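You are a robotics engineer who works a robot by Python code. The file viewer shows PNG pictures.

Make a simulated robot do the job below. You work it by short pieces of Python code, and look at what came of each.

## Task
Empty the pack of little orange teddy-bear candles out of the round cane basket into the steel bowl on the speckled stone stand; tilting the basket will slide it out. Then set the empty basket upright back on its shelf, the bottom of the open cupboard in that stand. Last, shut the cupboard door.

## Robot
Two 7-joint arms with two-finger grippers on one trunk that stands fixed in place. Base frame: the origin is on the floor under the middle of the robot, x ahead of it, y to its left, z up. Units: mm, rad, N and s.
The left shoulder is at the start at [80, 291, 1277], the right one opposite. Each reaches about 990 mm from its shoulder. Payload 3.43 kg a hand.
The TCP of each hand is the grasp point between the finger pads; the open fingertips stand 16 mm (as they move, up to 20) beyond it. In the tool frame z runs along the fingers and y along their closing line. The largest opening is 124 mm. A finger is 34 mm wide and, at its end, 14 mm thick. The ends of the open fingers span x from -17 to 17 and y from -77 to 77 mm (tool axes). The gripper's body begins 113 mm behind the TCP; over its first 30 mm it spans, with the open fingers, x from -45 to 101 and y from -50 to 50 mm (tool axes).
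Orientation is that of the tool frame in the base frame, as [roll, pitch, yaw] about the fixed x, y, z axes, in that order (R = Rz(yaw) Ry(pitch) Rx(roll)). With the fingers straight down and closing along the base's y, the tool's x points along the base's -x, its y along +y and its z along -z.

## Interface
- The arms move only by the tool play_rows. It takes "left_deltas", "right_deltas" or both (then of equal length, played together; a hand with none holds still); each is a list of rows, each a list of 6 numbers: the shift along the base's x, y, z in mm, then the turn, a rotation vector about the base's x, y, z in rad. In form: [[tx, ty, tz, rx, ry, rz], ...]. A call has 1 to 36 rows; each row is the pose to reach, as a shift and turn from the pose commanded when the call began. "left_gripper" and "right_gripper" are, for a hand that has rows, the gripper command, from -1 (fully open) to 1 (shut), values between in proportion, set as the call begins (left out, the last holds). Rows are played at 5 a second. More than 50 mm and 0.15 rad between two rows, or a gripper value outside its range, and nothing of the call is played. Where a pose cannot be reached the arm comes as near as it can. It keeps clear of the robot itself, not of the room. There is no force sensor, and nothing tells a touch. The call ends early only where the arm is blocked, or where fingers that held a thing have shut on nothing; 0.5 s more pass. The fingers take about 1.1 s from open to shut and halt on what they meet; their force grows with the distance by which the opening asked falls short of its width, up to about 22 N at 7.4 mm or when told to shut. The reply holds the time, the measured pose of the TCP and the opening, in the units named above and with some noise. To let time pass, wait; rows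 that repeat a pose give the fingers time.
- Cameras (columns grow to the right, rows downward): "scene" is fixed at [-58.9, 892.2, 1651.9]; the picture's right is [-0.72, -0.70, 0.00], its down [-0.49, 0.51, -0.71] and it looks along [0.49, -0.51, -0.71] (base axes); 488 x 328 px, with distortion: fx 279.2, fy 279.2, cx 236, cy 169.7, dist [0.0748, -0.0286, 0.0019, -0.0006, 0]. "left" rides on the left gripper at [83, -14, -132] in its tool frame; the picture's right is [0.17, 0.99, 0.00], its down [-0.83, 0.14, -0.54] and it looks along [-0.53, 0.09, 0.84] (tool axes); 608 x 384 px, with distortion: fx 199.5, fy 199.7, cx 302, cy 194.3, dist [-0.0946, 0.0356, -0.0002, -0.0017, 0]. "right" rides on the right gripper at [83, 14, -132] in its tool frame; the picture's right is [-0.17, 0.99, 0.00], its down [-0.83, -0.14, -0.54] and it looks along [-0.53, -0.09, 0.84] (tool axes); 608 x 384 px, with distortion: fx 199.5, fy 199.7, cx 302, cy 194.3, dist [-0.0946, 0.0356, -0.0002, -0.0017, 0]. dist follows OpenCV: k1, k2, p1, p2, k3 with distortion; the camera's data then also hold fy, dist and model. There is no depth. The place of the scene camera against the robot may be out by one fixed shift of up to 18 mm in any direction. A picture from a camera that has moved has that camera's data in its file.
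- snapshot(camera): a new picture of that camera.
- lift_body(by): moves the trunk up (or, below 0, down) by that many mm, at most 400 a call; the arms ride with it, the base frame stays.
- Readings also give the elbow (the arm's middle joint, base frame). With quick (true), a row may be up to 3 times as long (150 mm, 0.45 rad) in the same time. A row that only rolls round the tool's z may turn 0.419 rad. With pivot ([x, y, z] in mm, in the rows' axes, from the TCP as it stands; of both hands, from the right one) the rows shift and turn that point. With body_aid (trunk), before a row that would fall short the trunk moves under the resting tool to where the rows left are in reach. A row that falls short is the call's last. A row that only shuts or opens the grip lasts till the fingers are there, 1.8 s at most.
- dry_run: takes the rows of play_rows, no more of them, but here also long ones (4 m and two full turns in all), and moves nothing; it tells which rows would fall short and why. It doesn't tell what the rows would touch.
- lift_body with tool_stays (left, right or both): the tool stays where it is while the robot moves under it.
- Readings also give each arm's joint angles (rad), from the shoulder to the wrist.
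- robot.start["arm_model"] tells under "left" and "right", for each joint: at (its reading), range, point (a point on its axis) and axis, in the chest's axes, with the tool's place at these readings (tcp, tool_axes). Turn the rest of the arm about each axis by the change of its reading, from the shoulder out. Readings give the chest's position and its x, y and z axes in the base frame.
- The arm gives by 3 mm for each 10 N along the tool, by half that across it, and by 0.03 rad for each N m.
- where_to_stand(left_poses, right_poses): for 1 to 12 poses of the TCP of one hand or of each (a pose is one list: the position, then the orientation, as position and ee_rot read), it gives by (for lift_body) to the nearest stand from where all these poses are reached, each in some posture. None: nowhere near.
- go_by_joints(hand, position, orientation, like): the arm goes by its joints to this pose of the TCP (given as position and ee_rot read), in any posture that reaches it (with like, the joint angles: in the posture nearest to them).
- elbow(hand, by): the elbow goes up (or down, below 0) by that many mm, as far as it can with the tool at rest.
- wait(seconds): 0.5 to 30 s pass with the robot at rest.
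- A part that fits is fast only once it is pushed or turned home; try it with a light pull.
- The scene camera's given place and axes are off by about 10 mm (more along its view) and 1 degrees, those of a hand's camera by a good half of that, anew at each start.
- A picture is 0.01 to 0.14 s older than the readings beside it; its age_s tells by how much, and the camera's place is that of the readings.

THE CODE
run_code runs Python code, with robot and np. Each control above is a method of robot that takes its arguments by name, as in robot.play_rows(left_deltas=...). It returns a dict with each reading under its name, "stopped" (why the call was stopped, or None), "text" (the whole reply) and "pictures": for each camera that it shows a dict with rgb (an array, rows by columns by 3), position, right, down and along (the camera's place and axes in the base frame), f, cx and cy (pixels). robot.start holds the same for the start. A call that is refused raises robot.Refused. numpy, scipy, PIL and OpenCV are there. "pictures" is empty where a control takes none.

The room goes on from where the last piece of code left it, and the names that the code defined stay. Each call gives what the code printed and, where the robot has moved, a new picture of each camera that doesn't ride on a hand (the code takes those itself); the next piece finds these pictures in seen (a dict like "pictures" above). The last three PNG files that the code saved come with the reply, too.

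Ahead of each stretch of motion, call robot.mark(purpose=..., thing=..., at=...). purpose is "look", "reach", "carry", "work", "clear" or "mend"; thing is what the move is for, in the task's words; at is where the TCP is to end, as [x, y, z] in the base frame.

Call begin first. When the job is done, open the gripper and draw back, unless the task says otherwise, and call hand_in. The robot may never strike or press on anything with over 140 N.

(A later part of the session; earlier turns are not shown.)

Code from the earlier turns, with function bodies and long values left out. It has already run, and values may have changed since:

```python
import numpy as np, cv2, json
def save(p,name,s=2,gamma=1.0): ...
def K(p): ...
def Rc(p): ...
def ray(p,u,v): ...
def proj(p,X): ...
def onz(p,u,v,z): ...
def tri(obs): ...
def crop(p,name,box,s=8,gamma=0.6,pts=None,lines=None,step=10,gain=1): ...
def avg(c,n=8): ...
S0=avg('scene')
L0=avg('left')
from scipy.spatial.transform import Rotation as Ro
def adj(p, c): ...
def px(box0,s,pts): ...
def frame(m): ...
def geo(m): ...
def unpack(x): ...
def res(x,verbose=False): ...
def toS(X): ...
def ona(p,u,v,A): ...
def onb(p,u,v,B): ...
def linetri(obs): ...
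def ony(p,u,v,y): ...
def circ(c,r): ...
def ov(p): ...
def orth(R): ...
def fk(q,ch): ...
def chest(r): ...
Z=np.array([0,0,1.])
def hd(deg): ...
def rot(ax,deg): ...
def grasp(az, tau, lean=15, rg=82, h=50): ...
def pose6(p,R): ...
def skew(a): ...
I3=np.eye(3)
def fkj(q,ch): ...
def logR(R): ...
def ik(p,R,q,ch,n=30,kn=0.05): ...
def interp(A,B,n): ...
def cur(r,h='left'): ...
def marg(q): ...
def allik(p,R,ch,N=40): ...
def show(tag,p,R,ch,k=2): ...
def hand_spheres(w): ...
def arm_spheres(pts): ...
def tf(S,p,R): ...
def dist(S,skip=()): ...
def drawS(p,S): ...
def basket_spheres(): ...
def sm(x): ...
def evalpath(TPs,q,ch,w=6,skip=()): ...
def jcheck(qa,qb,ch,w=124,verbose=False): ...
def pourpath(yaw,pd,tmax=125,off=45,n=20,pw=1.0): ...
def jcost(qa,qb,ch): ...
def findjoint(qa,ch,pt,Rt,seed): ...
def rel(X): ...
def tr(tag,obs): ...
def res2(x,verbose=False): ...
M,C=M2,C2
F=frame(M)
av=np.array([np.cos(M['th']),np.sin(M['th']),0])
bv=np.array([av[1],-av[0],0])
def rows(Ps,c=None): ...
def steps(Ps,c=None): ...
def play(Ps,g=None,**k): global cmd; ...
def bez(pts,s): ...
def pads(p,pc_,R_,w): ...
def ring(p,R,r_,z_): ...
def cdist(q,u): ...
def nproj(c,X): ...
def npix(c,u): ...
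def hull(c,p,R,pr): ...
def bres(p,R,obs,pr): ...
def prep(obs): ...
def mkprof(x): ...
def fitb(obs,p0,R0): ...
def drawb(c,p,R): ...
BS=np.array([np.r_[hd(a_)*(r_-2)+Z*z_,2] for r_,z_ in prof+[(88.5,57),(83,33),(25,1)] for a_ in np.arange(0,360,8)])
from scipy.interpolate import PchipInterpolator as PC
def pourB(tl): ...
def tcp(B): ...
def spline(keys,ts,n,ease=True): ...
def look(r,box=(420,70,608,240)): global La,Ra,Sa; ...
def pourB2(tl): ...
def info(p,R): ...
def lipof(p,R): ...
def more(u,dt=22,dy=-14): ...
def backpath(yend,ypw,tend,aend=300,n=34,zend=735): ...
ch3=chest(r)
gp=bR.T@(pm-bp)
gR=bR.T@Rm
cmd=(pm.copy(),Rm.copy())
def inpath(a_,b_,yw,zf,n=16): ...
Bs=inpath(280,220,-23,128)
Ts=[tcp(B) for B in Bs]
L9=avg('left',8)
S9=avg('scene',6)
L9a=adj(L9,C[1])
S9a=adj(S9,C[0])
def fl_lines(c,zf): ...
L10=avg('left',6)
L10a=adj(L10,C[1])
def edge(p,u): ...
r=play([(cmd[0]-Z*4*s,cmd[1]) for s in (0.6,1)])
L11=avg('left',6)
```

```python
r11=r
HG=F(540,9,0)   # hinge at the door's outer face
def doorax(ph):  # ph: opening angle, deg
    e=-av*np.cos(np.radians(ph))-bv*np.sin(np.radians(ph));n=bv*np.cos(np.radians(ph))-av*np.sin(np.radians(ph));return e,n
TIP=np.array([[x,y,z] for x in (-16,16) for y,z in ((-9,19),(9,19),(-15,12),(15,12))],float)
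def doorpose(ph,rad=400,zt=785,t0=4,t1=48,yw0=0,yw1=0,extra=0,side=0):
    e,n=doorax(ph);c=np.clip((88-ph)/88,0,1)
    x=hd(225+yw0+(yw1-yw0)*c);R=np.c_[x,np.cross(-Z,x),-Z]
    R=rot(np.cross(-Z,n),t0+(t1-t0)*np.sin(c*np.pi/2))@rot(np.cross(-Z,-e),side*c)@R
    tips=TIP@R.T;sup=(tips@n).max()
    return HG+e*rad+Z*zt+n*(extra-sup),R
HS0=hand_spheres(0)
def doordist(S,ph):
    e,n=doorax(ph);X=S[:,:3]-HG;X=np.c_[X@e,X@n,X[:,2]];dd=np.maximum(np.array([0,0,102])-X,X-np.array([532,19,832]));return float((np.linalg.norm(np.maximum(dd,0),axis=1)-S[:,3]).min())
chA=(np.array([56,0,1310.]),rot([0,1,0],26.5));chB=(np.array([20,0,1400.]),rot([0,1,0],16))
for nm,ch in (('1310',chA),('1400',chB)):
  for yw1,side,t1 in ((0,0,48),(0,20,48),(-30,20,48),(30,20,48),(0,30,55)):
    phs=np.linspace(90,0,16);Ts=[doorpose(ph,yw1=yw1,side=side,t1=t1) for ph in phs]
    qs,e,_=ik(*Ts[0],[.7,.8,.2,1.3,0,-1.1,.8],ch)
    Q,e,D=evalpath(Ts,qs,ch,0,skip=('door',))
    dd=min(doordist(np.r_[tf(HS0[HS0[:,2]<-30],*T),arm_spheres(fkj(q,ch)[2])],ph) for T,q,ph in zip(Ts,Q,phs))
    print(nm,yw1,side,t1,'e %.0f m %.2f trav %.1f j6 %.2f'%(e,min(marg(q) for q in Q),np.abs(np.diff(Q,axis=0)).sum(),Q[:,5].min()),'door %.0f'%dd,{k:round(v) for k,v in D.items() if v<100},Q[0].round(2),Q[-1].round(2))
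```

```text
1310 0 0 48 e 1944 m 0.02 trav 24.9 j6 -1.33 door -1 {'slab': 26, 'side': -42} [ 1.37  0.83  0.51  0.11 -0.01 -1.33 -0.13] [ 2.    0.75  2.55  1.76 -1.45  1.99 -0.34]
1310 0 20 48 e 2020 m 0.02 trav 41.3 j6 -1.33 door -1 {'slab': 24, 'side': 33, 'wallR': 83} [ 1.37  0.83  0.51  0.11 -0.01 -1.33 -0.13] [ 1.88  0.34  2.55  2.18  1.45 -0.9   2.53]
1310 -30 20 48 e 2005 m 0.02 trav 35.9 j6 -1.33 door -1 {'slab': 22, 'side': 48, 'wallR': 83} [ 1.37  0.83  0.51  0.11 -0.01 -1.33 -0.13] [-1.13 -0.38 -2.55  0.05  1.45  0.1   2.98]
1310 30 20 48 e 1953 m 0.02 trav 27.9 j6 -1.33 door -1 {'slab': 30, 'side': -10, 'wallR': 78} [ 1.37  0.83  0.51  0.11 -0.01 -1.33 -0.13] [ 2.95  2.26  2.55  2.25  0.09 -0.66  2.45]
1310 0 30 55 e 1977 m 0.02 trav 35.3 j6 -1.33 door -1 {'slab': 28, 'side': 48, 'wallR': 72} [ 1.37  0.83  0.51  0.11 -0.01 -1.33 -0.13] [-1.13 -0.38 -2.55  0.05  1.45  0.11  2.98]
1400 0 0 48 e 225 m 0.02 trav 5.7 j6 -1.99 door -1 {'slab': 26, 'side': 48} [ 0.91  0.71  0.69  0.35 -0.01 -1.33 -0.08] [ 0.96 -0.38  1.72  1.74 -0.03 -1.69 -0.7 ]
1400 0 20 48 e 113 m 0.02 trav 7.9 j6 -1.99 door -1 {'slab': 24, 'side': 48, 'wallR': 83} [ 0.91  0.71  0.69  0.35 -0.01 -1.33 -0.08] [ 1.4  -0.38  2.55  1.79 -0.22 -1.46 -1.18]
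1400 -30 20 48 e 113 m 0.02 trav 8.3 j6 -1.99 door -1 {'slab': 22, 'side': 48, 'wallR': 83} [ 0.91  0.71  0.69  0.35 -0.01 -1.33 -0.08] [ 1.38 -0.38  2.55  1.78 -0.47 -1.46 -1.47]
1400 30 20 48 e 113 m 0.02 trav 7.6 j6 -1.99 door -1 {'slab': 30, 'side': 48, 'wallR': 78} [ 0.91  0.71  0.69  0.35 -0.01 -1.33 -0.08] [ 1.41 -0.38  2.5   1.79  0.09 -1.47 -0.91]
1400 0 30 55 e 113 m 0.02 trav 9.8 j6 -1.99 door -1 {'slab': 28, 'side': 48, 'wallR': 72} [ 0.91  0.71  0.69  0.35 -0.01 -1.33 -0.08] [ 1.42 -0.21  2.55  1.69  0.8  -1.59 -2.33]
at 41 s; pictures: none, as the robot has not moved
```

```python
FING=np.vstack([TIP]+[np.array([[x,s*(15+(12-z)*0.28),z] for x in (-16,16) for s in (1,-1)]) for z in np.arange(10,-90,-2.)])
def toolR(th,psi,roll=0):
    z=hd(psi)*np.sin(np.radians(th))-Z*np.cos(np.radians(th));y=hd(psi+90);return np.c_[np.cross(y,z),y,z]@rot(Z,roll)
def doorpose(ph,ths=(22,38,50),psis=(45,5,-35),rad=(400,400),zt=790,extra=0):
    e,n=doorax(ph);c=float(np.clip((88-ph)/88,0,1))
    R=toolR(float(PC([0,.5,1],ths)(c)),float(PC([0,.5,1],psis)(c)))
    f=FING@R.T;f=f[f[:,2]+zt<831];sup=(f@n).max()
    return HG+e*(rad[0]+(rad[1]-rad[0])*c)+Z*zt+n*(extra-sup),R
for nm,ch in (('1310',chA),):
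  for ths in ((22,38,50),(28,45,55),(30,52,62)):
   for psis in ((45,5,-35),(35,-10,-45),(45,20,-20)):
    phs=np.linspace(90,0,16);Ts=[doorpose(ph,ths,psis,rad=(400,370)) for ph in phs]
    qs,e,_=ik(*Ts[0],[.7,.9,0,1.0,0,-1.0,.8],ch)
    Q,e,D=evalpath(Ts,qs,ch,0,skip=('door',))
    dd=min(doordist(np.r_[tf(HS0[HS0[:,2]<-70],*T),arm_spheres(fkj(q,ch)[2])],ph) for T,q,ph in zip(Ts,Q,phs))
    print(nm,ths,psis,'e %.0f m %.2f trav %.1f j6 %.2f'%(e,min(marg(q) for q in Q),np.abs(np.diff(Q,axis=0)).sum(),Q[:,5].min()),'door %.0f'%dd,{k:round(v) for k,v in D.items() if v<100},Q[0].round(2),Q[7].round(2),Q[-1].round(2))
```

```text
1310 (22, 38, 50) (45, 5, -35) e 0 m 0.18 trav 6.0 j6 -1.13 door -11 {'slab': 40, 'side': 48} [ 0.78  0.71  0.67  0.91 -0.77 -1.11  0.72] [ 0.06  0.32  0.9   1.91 -1.21 -0.69  0.81] [ 0.17  0.31  0.31  1.98 -1.06 -0.51  0.46]
1310 (22, 38, 50) (35, -10, -45) e 0 m 0.17 trav 5.8 j6 -0.99 door -5 {'slab': 44, 'side': 54} [ 0.81  0.78  0.63  0.8  -0.87 -0.99  0.64] [-0.05  0.5   0.81  1.85 -1.18 -0.45  0.74] [ 0.21  0.52  0.17  1.9  -1.05 -0.33  0.49]
1310 (22, 38, 50) (45, 20, -20) e 0 m 0.28 trav 6.2 j6 -1.15 door -16 {'slab': 30, 'side': 48} [ 0.78  0.71  0.67  0.91 -0.77 -1.11  0.72] [ 0.17  0.16  0.97  1.97 -1.15 -0.92  0.82] [ 0.11  0.03  0.39  2.07 -0.9  -0.71  0.32]
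1310 (28, 45, 55) (45, 5, -35) e 0 m 0.41 trav 5.2 j6 -1.00 door -24 {'slab': 44, 'side': 49} [ 0.69  0.7   0.64  1.01 -0.72 -1.    0.77] [ 0.02  0.26  0.92  1.9  -1.05 -0.56  0.65] [ 0.14  0.25  0.37  1.94 -1.05 -0.41  0.35]
1310 (28, 45, 55) (35, -10, -45) e 0 m 0.32 trav 5.2 j6 -0.87 door -19 {'slab': 48, 'side': 58} [ 0.7   0.77  0.61  0.9  -0.83 -0.87  0.69] [-0.05  0.41  0.87  1.82 -1.13 -0.35  0.59] [ 0.19  0.45  0.24  1.86 -1.06 -0.25  0.39]
1310 (28, 45, 55) (45, 20, -20) e 0 m 0.34 trav 5.5 j6 -1.01 door -29 {'slab': 34, 'side': 49} [ 0.69  0.7   0.64  1.01 -0.72 -1.    0.77] [ 0.02  0.18  0.86  1.97 -0.82 -0.73  0.69] [ 0.05  0.09  0.33  2.05 -0.77 -0.56  0.27]
1310 (30, 52, 62) (45, 5, -35) e 0 m 0.48 trav 5.3 j6 -0.96 door -30 {'slab': 49, 'side': 49} [ 0.66  0.7   0.62  1.03 -0.69 -0.96  0.78] [-0.05  0.24  0.89  1.87 -0.89 -0.4   0.55] [ 0.11  0.23  0.38  1.88 -0.99 -0.25  0.25]
1310 (30, 52, 62) (35, -10, -45) e 0 m 0.41 trav 5.2 j6 -0.83 door -27 {'slab': 53, 'side': 59} [ 0.67  0.77  0.6   0.93 -0.81 -0.83  0.7 ] [-0.06  0.36  0.89  1.77 -1.06 -0.22  0.48] [ 0.17  0.4   0.29  1.79 -1.05 -0.12  0.28]
1310 (30, 52, 62) (45, 20, -20) e 0 m 0.37 trav 5.6 j6 -0.96 door -30 {'slab': 39, 'side': 49} [ 0.66  0.7   0.62  1.03 -0.69 -0.96  0.78] [-0.07  0.19  0.79  1.95 -0.6  -0.56  0.6 ] [-0.    0.13  0.28  2.   -0.63 -0.36  0.22]
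at 41 s; pictures: none, as the robot has not moved
```

```python
def dpose(ph,extra=0):
    c=float(np.clip((88-ph)/88,0,1))
    return doorpose(ph,(21,38,53),(33,-12,-42),rad=(405,380),zt=float(PC([0,.5,1],[811,811,795])(c)),extra=extra)
phs=np.linspace(90,0,16);Ts=[dpose(ph) for ph in phs]
qs,e,_=ik(*Ts[0],[.7,.9,0,1.0,0,-1.0,.8],chA);Q,e,D=evalpath(Ts,qs,chA,0,skip=('door',))
print(e,{k:round(v) for k,v in D.items()},[round(doordist(tf(HS0[HS0[:,2]<-70],*T),ph)) for T,ph in zip(Ts,phs)]);print(Q.round(2))
# way out
Bc=(cmd[0]-cmd[1]@gR.T@gp,cmd[1]@gR.T)
rad_=cmd[0]+15*cmd[1][:,2]-Bc[0];rad_[2]=0;rad_/=np.linalg.norm(rad_)
up=Z*np.cos(np.radians(10))+rad_*np.sin(np.radians(10));ad=up*0.6-cmd[1][:,2]*0.4;ad/=np.linalg.norm(ad)
OUT=(F(360,-300,480),toolR(42,20))
w=logR(OUT[1]@cmd[1].T)
outp=[]
for u in np.linspace(0,1,21)[1:]:
    s=0.35*u+0.65*sm(u);outp.append((bez([cmd[0],cmd[0]+ad*170,F(330,-130,400),OUT[0]],s),Ro.from_rotvec(w*sm((s-.15)/.85)).as_matrix()@cmd[1]))
Q,e,D=evalpath(outp,np.array(r11['left_joint angles']),ch3,36)
bs=tf(BS,*Bc)
print(e,{k:round(v) for k,v in D.items()},Q[-1],steps(outp),[round((np.linalg.norm((h:=tf(hand_spheres(36),*T))[:,None,:3]-bs[None,:,:3],axis=2)-h[:,None,3]-2).min()) for T in outp[:8]])
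print(robot.dry_run(left_deltas=rows(outp))['text'])
```

```text
6.12222357532858e-13 {'slab': 45, 'back': 353, 'side': 61, 'bread': 227, 'wallR': 124, 'wallL': 320, 'floor': 695, 'bowl': 192} [43, 42, 40, 38, 34, 23, 18, 20, 28, 29, 36, 46, 54, 62, 70, 76]
[[ 0.81  0.77  0.72  0.86 -0.98 -1.08  0.65]
 [ 0.68  0.7   0.86  1.05 -1.17 -1.1   0.71]
 [ 0.58  0.64  0.96  1.21 -1.34 -1.04  0.75]
 [ 0.41  0.64  0.93  1.37 -1.41 -0.85  0.84]
 [ 0.2   0.66  0.88  1.54 -1.35 -0.65  0.89]
 [ 0.04  0.64  0.85  1.69 -1.28 -0.51  0.89]
 [-0.07  0.61  0.83  1.82 -1.21 -0.43  0.86]
 [-0.14  0.58  0.79  1.92 -1.16 -0.39  0.83]
 [-0.18  0.55  0.75  1.99 -1.11 -0.36  0.78]
 [-0.19  0.53  0.69  2.04 -1.07 -0.34  0.73]
 [-0.18  0.51  0.62  2.07 -1.04 -0.32  0.68]
 [-0.15  0.51  0.54  2.08 -1.02 -0.32  0.63]
 [-0.1   0.5   0.46  2.08 -1.   -0.32  0.59]
 [-0.04  0.5   0.37  2.05 -0.99 -0.32  0.55]
 [ 0.05  0.49  0.28  2.01 -0.98 -0.32  0.51]
 [ 0.14  0.48  0.19  1.95 -0.97 -0.32  0.47]]
6.155121305854355e-13 {'slab': 170, 'back': 478, 'side': 193, 'bread': 190, 'wallR': 124, 'wallL': 163, 'floor': 62, 'door': 141, 'bowl': 336} [-0.357  0.706  0.852  2.24  -0.548 -0.51   1.351] (np.float64(39.6), np.float64(0.051)) [11, 13, 16, 28, 48, 73, 101, 133]
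every row is in reach
at 41 s; pictures: scene
```

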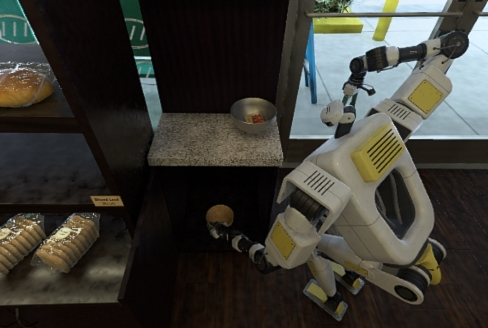

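```python
OUT=(F(400,-370,470),toolR(38,25))
w=logR(OUT[1]@cmd[1].T)
outp=[]
for u in np.linspace(0,1,22)[1:]:
    s=0.35*u+0.65*sm(u);outp.append((bez([cmd[0],cmd[0]+ad*170,F(340,-170,390),OUT[0]],s),Ro.from_rotvec(w*sm((s-.15)/.85)).as_matrix()@cmd[1]))
Q,e,D=evalpath(outp,np.array(r11['left_joint angles']),ch3,36)
print(e,{k:round(v) for k,v in D.items()},Q[-1],steps(outp))
dr=robot.dry_run(left_deltas=rows(outp))['text'];print(dr)
if 'every row' in dr and min(D.values())>50 and steps(outp)[0]<49:
    robot.mark(purpose='clear',thing='empty basket on its shelf',at=[float(v) for v in OUT[0].round()])
    r=play([cmd],g=0.4)
    L12=avg('left',2);save(L12,'a.png',2,0.55)
    if r['left_width']>30:
        r=play(outp);r12=r
        S12a=adj(avg('scene',6),C[0]);L13a=adj(avg('left',4),C[1])
        crop(S12a,'c.png',(130,150,320,328),6,gamma=0.6,gain=1.6,step=20,lines=drawb(S12a,F(280,220,117),I3)[:1])
        crop(L13a,'b.png',(0,0,608,384),2.2,gamma=.55,gain=1.5,step=50)
```

```text
6.749782009500175e-13 {'slab': 170, 'back': 478, 'side': 179, 'bread': 151, 'wallR': 124, 'wallL': 163, 'floor': 61, 'door': 102, 'bowl': 336} [-0.332  0.739  0.96   2.051 -0.701 -0.413  1.415] (np.float64(42.7), np.float64(0.06))
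every row is in reach
clock: 41.9
left_position: [720.5, 297.2, 172.6]
left_ee_rot: [-3.002, 0.863, -3.106]
left_width: 37.4
left_joint angles: [0.915, 0.236, -0.312, 1.073, -0.049, -0.229, 0.419]
left_elbow: [236.5, 371.2, 517.7]
right_position: [396.2, -371.1, 836.6]
right_ee_rot: [-3.14, 0.0, 3.14]
right_width: 124.1
right_joint angles: [0.99, 2.34, 0.501, 2.471, -1.162, 0.937, 2.826]
right_elbow: [152.2, -555.6, 1171.8]
left joints allow a turn about the tool's z of: [5.236, -1.745]
trunk travel left (down, up): [-53.0, 537.0]
chest position: [159.0, 0.7, 905.9]
chest axes: [[0.679, 0.0, -0.7341], [0.0, 1.0, 0.0], [0.7341, 0.0, 0.679]]
err [ 0.6 -0.1  1.3] [ 0.002 -0.001  0.001] stopped None
clock: 46.8
left_position: [387.0, 716.5, 469.2]
left_ee_rot: [-3.141, 0.667, -2.705]
left_width: 37.4
left_joint angles: [-0.339, 0.744, 0.953, 2.051, -0.684, -0.414, 1.415]
left_elbow: [-65.3, 569.8, 768.4]
right_position: [396.1, -371.1, 836.6]
right_ee_rot: [-3.14, 0.0, 3.14]
right_width: 124.1
right_joint angles: [0.988, 2.34, 0.501, 2.473, -1.161, 0.935, 2.827]
right_elbow: [155.9, -556.8, 1170.2]
left joints allow a turn about the tool's z of: [4.712, -1.745]
trunk travel left (down, up): [-53.0, 537.0]
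chest position: [157.9, 0.8, 905.2]
chest axes: [[0.6794, 0.0, -0.7338], [0.0, 1.0, 0.0], [0.7338, 0.0, 0.6794]]
err [-0.6  0.1 -0.8] [ 0.001 -0.004 -0.   ] stopped None
at 47 s; pictures: scene, a.png, c.png, b.png
```

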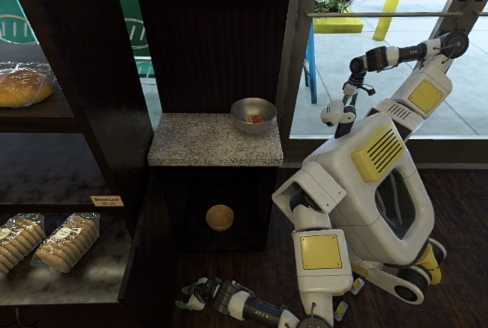

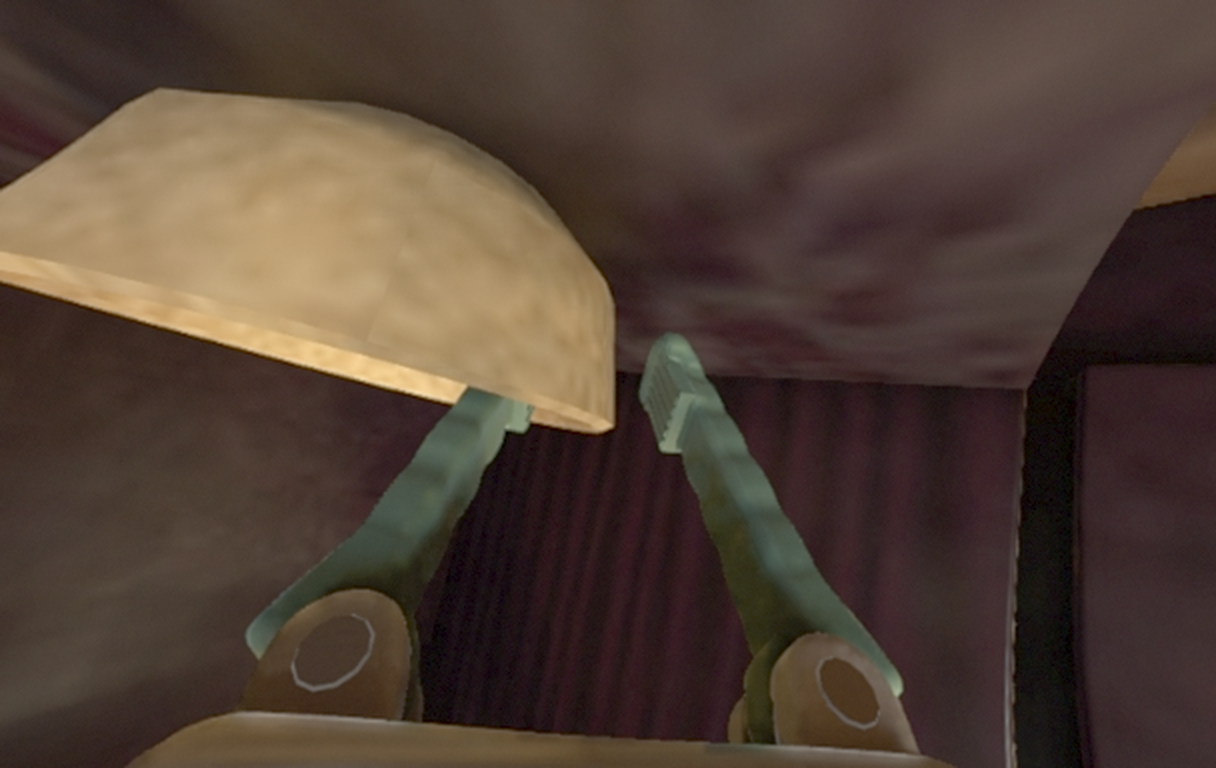

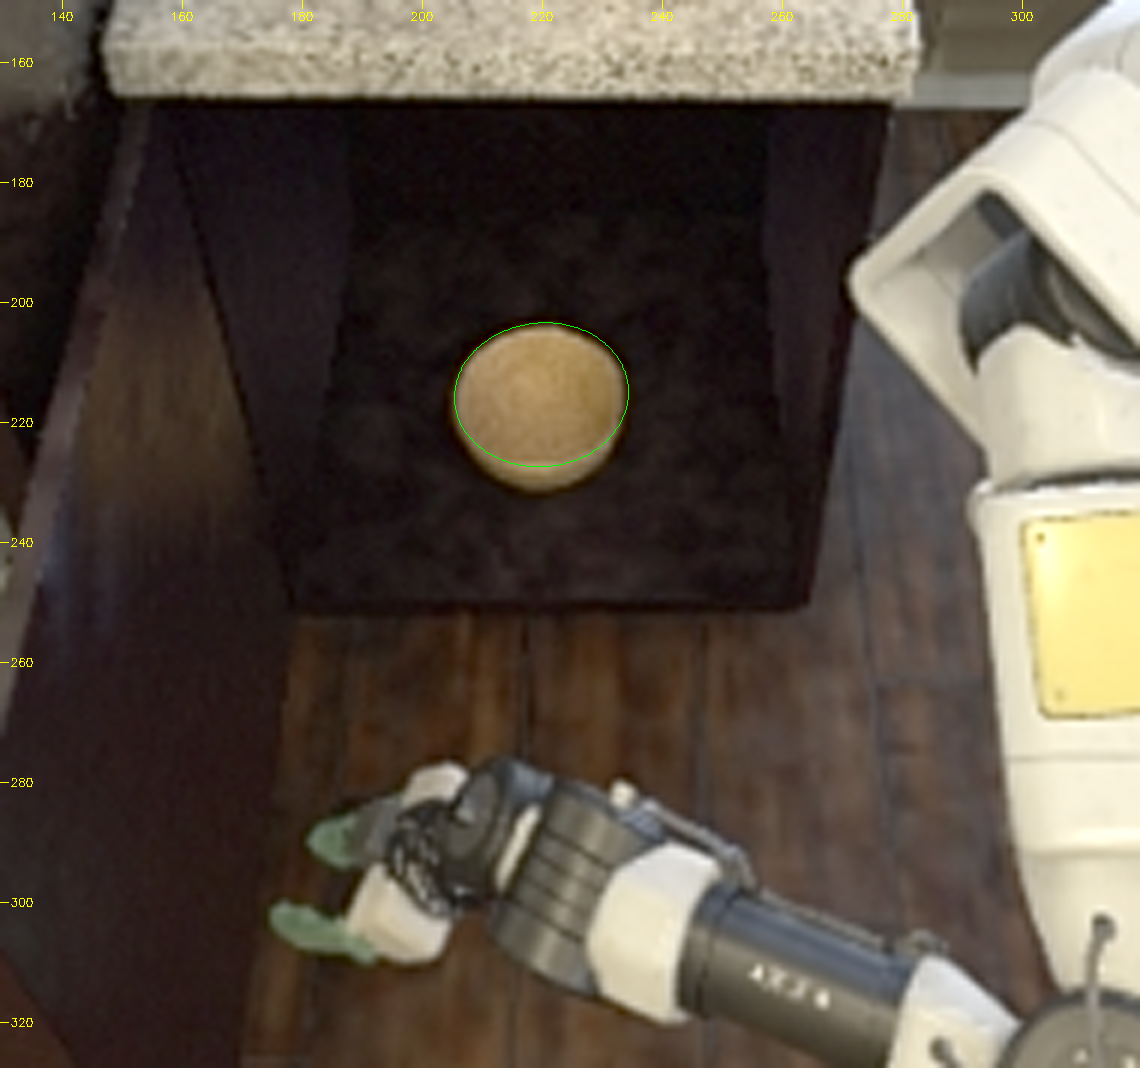

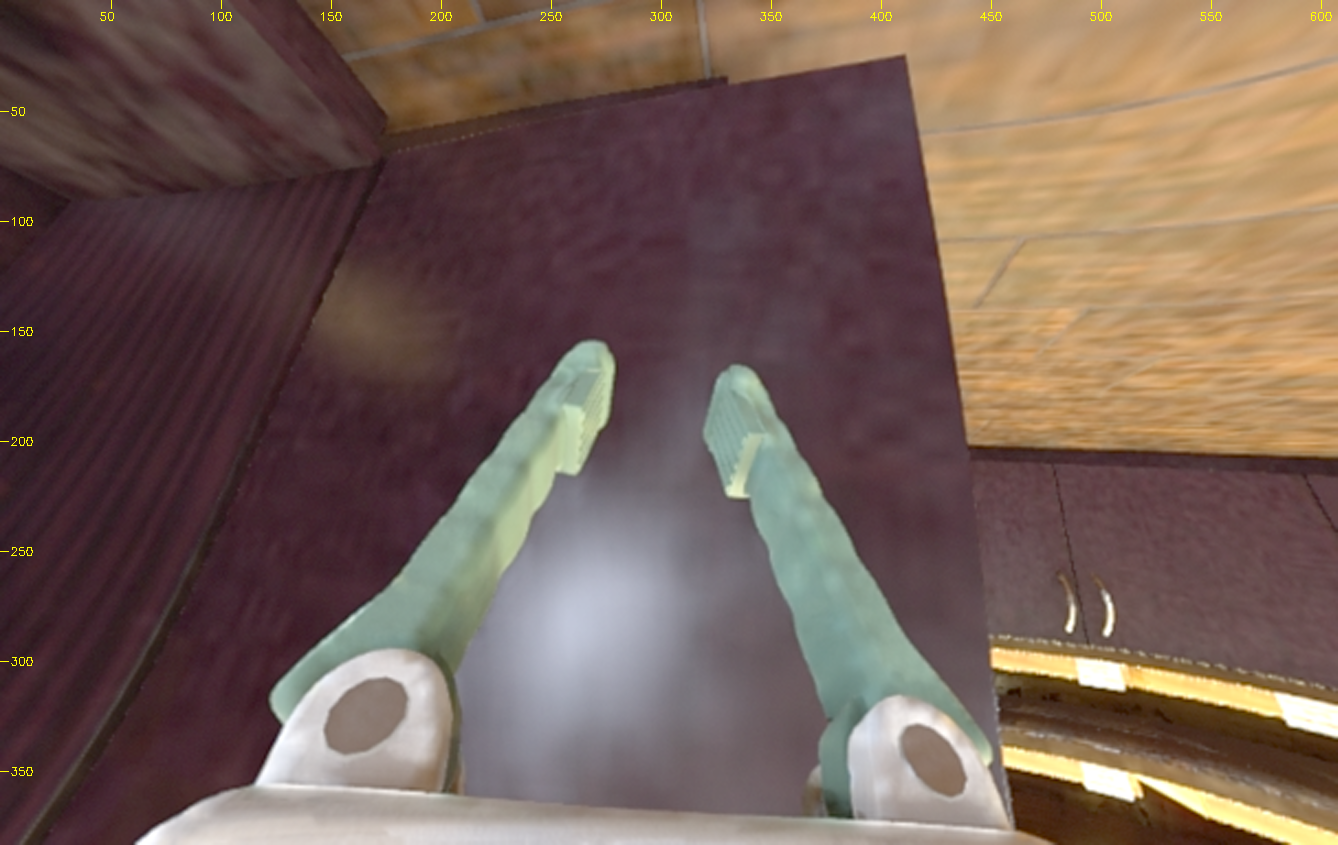

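```python
robot.mark(purpose='reach',thing='cupboard door',at=[float(v) for v in dpose(90)[0].round()])
r=robot.lift_body(by=400);print(r['text']);r13=r;ch4=chest(r);cmd=cur(r)
L14a=adj(avg('left',6),C[1]);S14a=adj(avg('scene',4),C[0])
def doorlines(c,ph,hg=None):
    e,n=doorax(ph);h=HG if hg is None else hg
    return [proj(c,np.linspace(h+n*k+Z*830,h+n*k+Z*830+e*527,30)) for k in (0,18)]
crop(L14a,'a.png',(0,0,608,384),2.5,gamma=.55,gain=1.5,step=50)
crop(L14a,'b.png',(0,0,608,384),2.5,gamma=.55,gain=1.5,step=50,lines=doorlines(L14a,87.7))
```

```text
clock: 52.1
left_position: [387.0, 716.1, 868.8]
left_ee_rot: [3.14, 0.667, -2.705]
left_width: 37.4
left_joint angles: [-0.209, 0.777, 0.815, 1.923, -0.948, -0.602, 1.396]
left_elbow: [-72.7, 573.9, 1085.6]
right_position: [396.1, -369.7, 1236.6]
right_ee_rot: [3.137, 0.002, 3.14]
right_width: 124.1
right_joint angles: [0.391, 2.482, 0.438, 2.232, -1.04, 0.824, 2.726]
right_elbow: [130.2, -517.7, 1604.7]
trunk travel left (down, up): [-453.0, 137.0]
chest position: [58.9, -0.2, 1307.0]
chest axes: [[0.8888, 0.0, -0.4583], [0.0, 1.0, 0.0], [0.4583, 0.0001, 0.8888]]
at 52 s; pictures: scene, a.png, b.png
```

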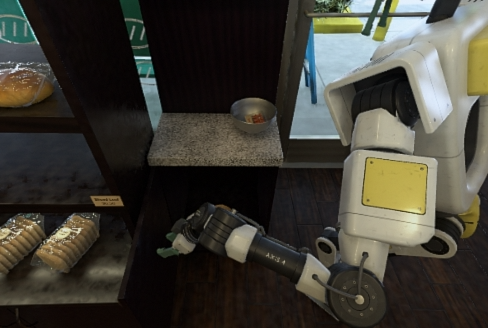

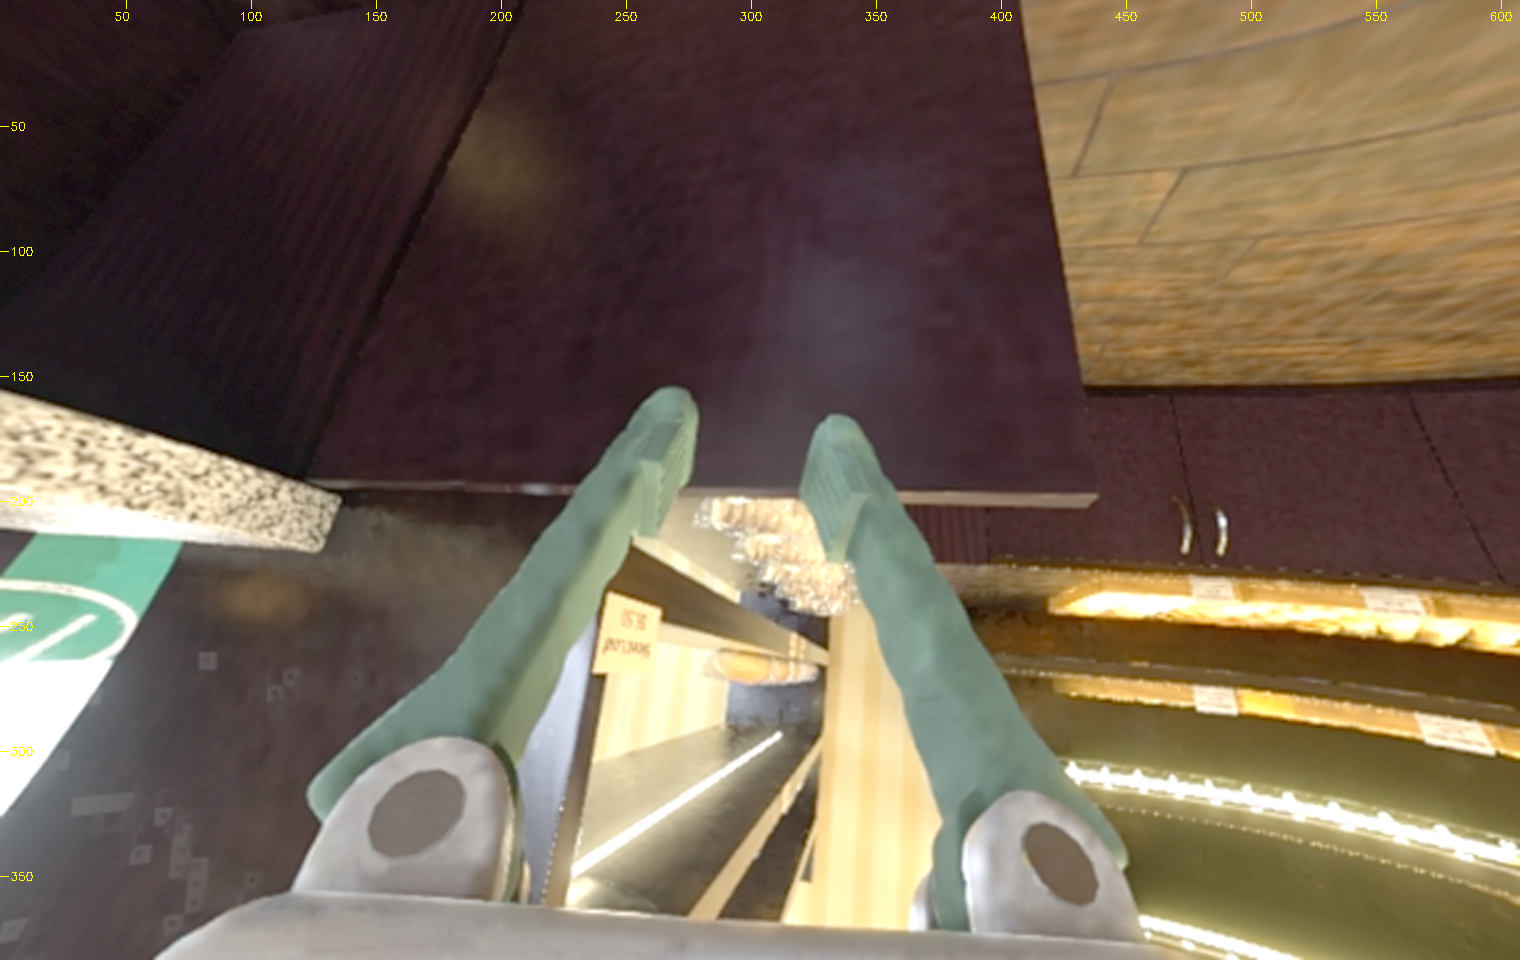

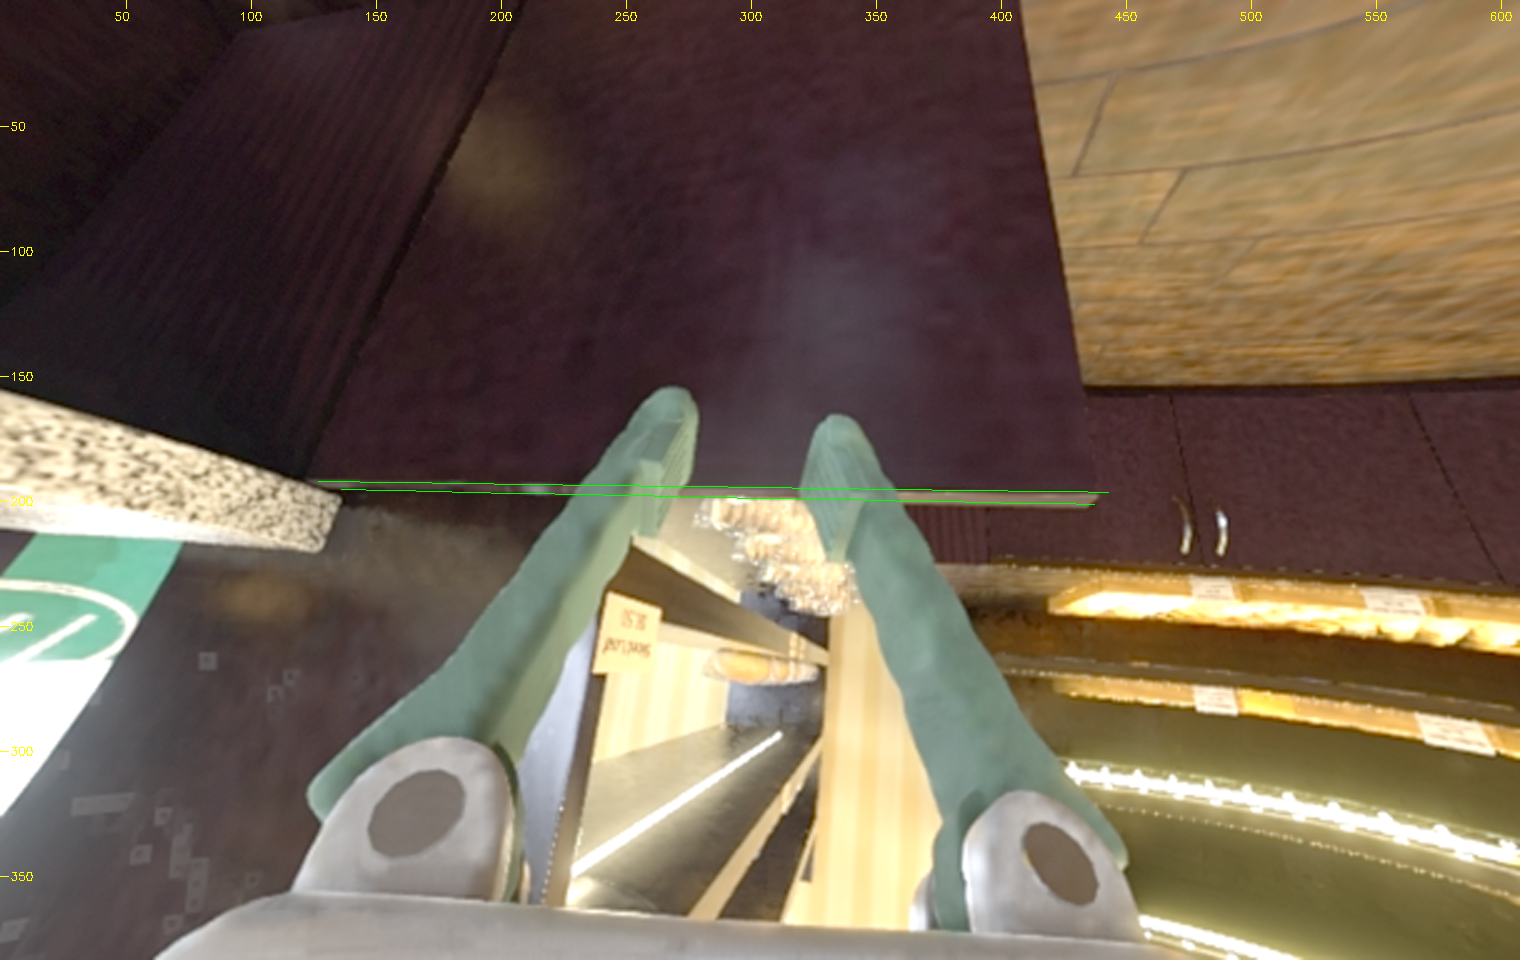

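```python
L0b=adj(L0,C[1]);S0b=adj(S0,C[0])
X,e=tri([(L14a,1098/2.5-.3,493/2.5-.3),(L0b,447,93.5),(S0b,123.5,298.5)]);print('top inner',toS(X),e)
X,e=tri([(L14a,1087/2.5-.3,507/2.5-.3),(L0b,449.5,99.5),(S0b,117.5,298.5)]);print('top outer',toS(X),e)
X,e=tri([(L13a,906/2.2-.3,55/2.2-.3),(L0b,364.5,80)]);print('bottom inner',toS(X),e)
D0=dpose(90.8)
w=logR(D0[1]@cmd[1].T);ap=[]
for u in np.linspace(0,1,12)[1:]:
    s=0.3*u+0.7*sm(u);ap.append((bez([cmd[0],(cmd[0]+D0[0])/2*[1,1,0]+Z*895,D0[0]*[1,1,0]+Z*900+av*6,D0[0]],s),Ro.from_rotvec(w*sm(s*1.1)).as_matrix()@cmd[1]))
phs=[90.8+(5-90.8)*(0.45*u+0.55*sm(u)) for u in np.linspace(0,1,26)[1:]];sw=[dpose(ph) for ph in phs]
Q,e,D=evalpath(ap+sw,np.array(r13['left_joint angles']),ch4,0,skip=('door',))
print(e,{k:round(v) for k,v in D.items()},min(marg(q) for q in Q),Q[:,5].min(),steps(ap+sw))
print([round(doordist(tf(HS0,*T),88)) for T in ap],toS(D0[0]))
print(robot.dry_run(left_deltas=rows(ap+sw))['text'])
```

```text
top inner [ 501.126 -514.233  830.3  ] [1.5, 0.9, 0.7]
top outer [ 516.611 -514.74   832.4  ] [1.4, 1.0, 0.6]
bottom inner [ 506.638 -518.197   89.8  ] [1.4, 1.4]
6.456171315449266e-13 {'slab': 77, 'back': 384, 'side': 60, 'bread': 227, 'wallR': 147, 'wallL': 336, 'floor': 711, 'bowl': 219} 0.3615650970597406 -0.5850685447449823 (np.float64(35.1), np.float64(0.078))
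[81, 67, 52, 38, 31, 26, 24, 26, 27, 19, 14] [ 574.41  -395.559  811.   ]
every row is in reach
at 52 s; pictures: scene
```

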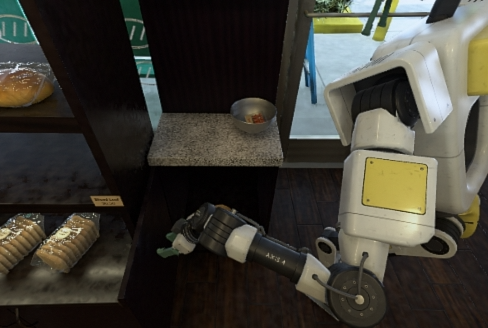

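```python
robot.mark(purpose='reach',thing='cupboard door',at=[float(v) for v in D0[0].round()])
r=play(ap,g=1)
L15a=adj(avg('left',3),C[1]);S15a=adj(avg('scene',3),C[0])
crop(L15a,'a.png',(0,0,608,384),2.2,gamma=.55,gain=1.5,step=50,lines=doorlines(L15a,87.7))
crop(S15a,'b.png',(40,160,240,328),6,gamma=.55,gain=1.5,step=20,lines=doorlines(S15a,87.7))
```

```text
clock: 55.0
left_position: [494.9, 859.1, 811.4]
left_ee_rot: [-3.141, 0.36, -2.569]
left_width: 0.0
left_joint angles: [0.88, 1.1, -0.106, 0.768, -1.07, -0.449, 1.246]
left_elbow: [175.6, 631.9, 1145.7]
right_position: [395.5, -371.7, 1238.2]
right_ee_rot: [3.138, 0.004, 3.14]
right_width: 124.1
right_joint angles: [0.393, 2.482, 0.438, 2.231, -1.04, 0.824, 2.726]
right_elbow: [130.6, -516.7, 1608.1]
left joints allow a turn about the tool's z of: [4.887, -5.934]
trunk travel left (down, up): [-453.0, 137.0]
chest position: [59.1, -0.1, 1307.2]
chest axes: [[0.8889, -0.0001, -0.4581], [0.0, 1.0, -0.0001], [0.4581, 0.0, 0.8889]]
err [2.  1.4 0.4] [-0.004  0.005 -0.004] stopped None
at 55 s; pictures: scene, a.png, b.png
```

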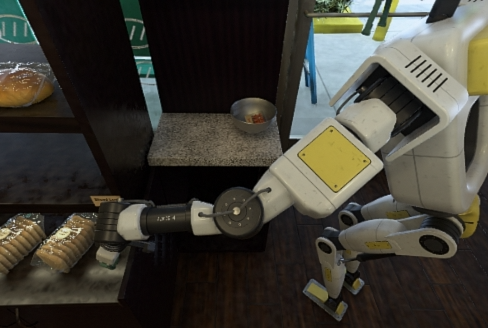

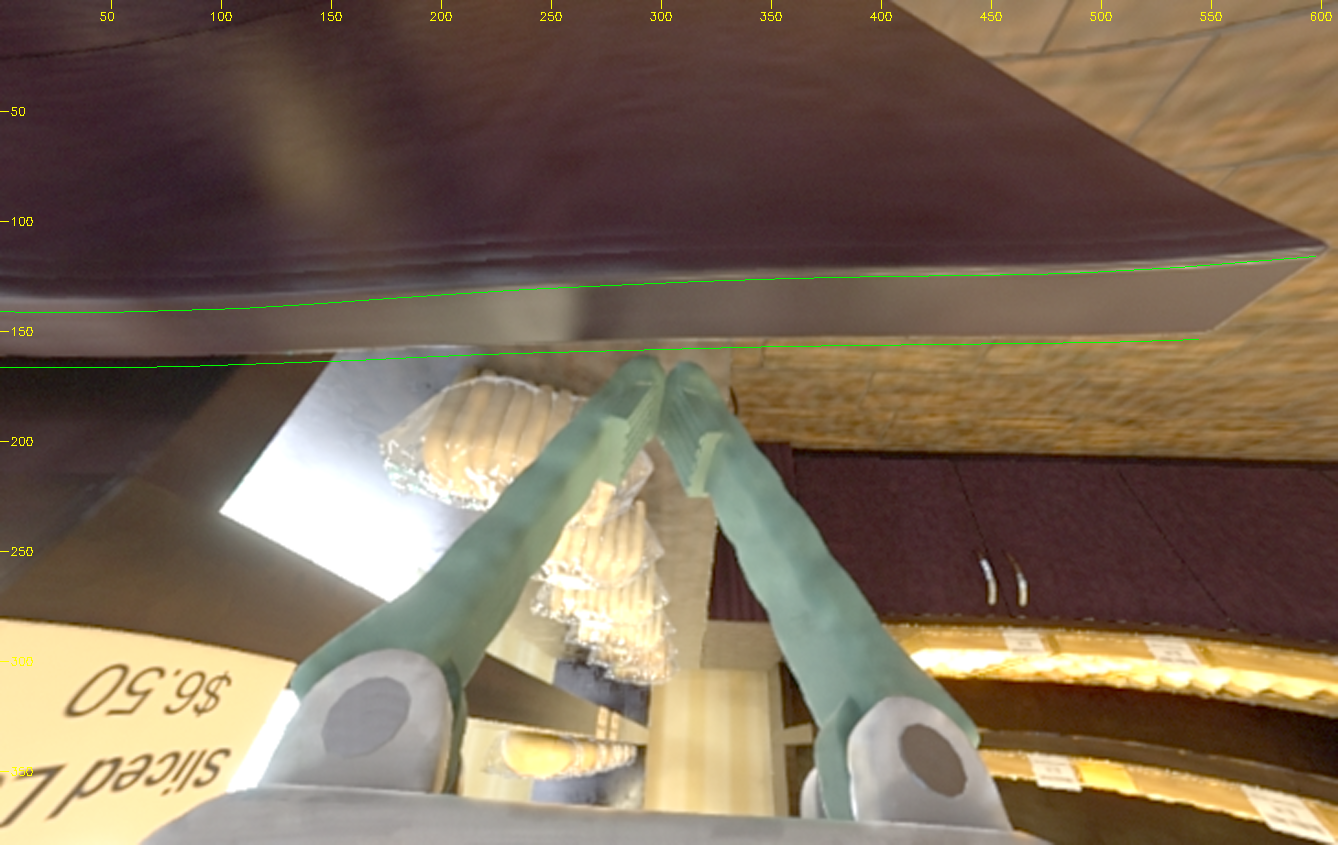

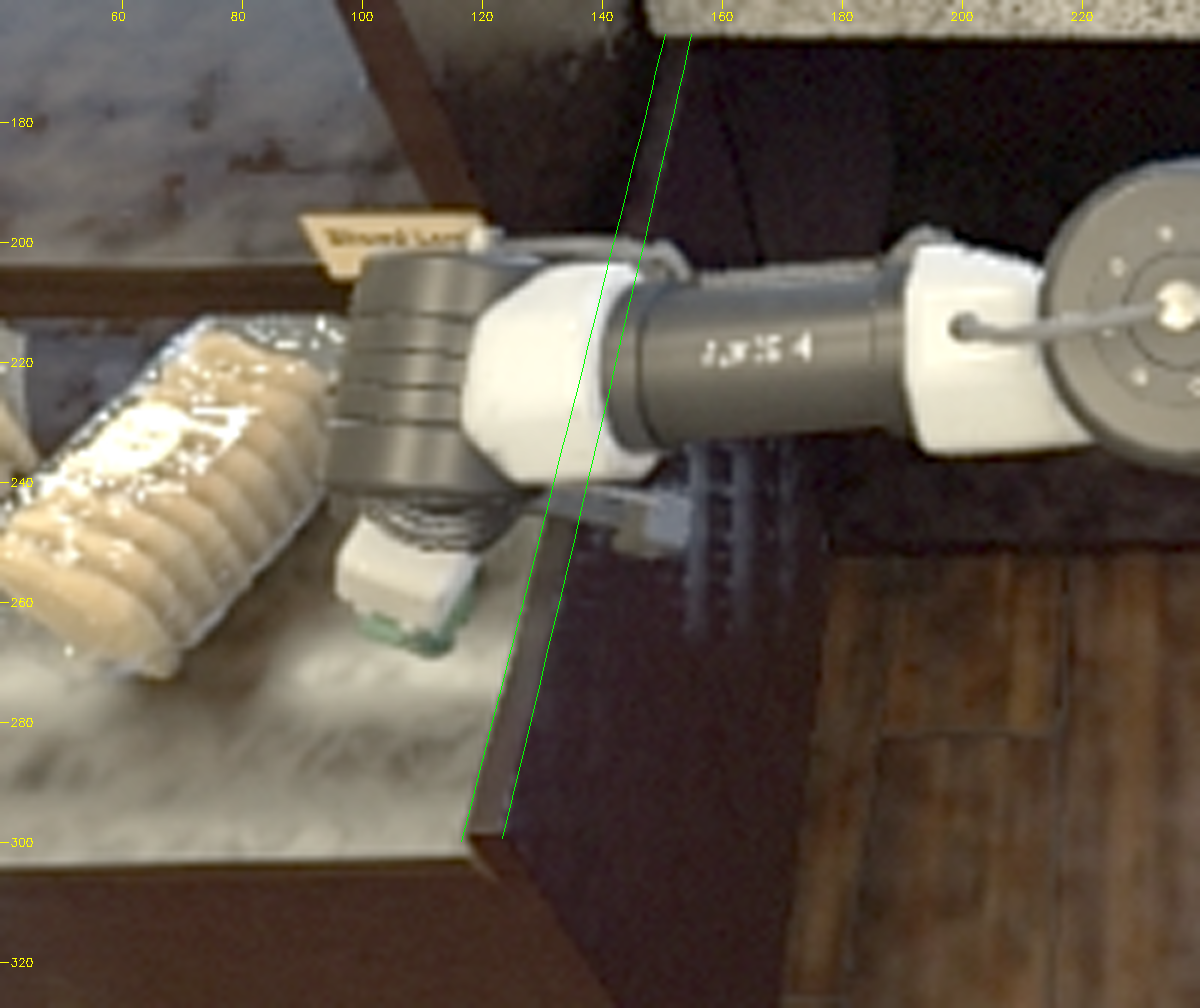

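```python
dr=robot.dry_run(left_deltas=rows(sw))['text'];print(dr)
if 'every row' in dr:
    robot.mark(purpose='work',thing='push the cupboard door shut',at=[float(v) for v in dpose(0)[0].round()])
    r=play(sw);r16=r
    L16a=adj(avg('left',6),C[1]);S16a=adj(avg('scene',6),C[0]);R16a=adj(avg('right',6),C[2])
    def doorbox(c,ph):
        e,n=doorax(ph);return [proj(c,np.linspace(HG+n*k+Z*830+e*526,HG+n*k+Z*102+e*526,30)) for k in (0,18)]+[proj(c,np.linspace(HG+Z*z_,HG+Z*z_+e*526,30)) for z_ in (102,830)]
    crop(L16a,'a.png',(0,0,608,384),2.2,gamma=.55,gain=1.5,step=50)
    crop(S16a,'b.png',(130,130,330,290),7,gamma=.55,gain=2,step=20,lines=doorbox(S16a,5))
    crop(R16a,'c.png',(370,20,608,130),6,gamma=.55,gain=2,step=20,lines=doorbox(R16a,5)[:2])
```

```text
every row is in reach
clock: 60.4
left_position: [445.8, 323.8, 798.4]
left_ee_rot: [3.14, 0.889, 2.449]
left_width: 0.0
left_joint angles: [0.035, 0.686, 0.106, 2.035, -0.761, -0.274, 0.595]
left_elbow: [-22.2, 535.4, 1019.0]
right_position: [395.4, -371.8, 1238.3]
right_ee_rot: [3.138, 0.004, 3.14]
right_width: 124.1
right_joint angles: [0.393, 2.484, 0.438, 2.231, -1.04, 0.824, 2.726]
right_elbow: [130.6, -516.7, 1608.1]
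left joints allow a turn about the tool's z of: [3.84, -2.618]
trunk travel left (down, up): [-453.0, 137.0]
chest position: [59.0, -0.2, 1307.2]
chest axes: [[0.8889, 0.0, -0.4581], [0.0, 1.0, 0.0], [0.4581, 0.0, 0.8889]]
err [0.5 1.7 0.7] [ 0.006  0.006 -0.005] stopped None
at 60 s; pictures: scene, a.png, b.png, c.png
```

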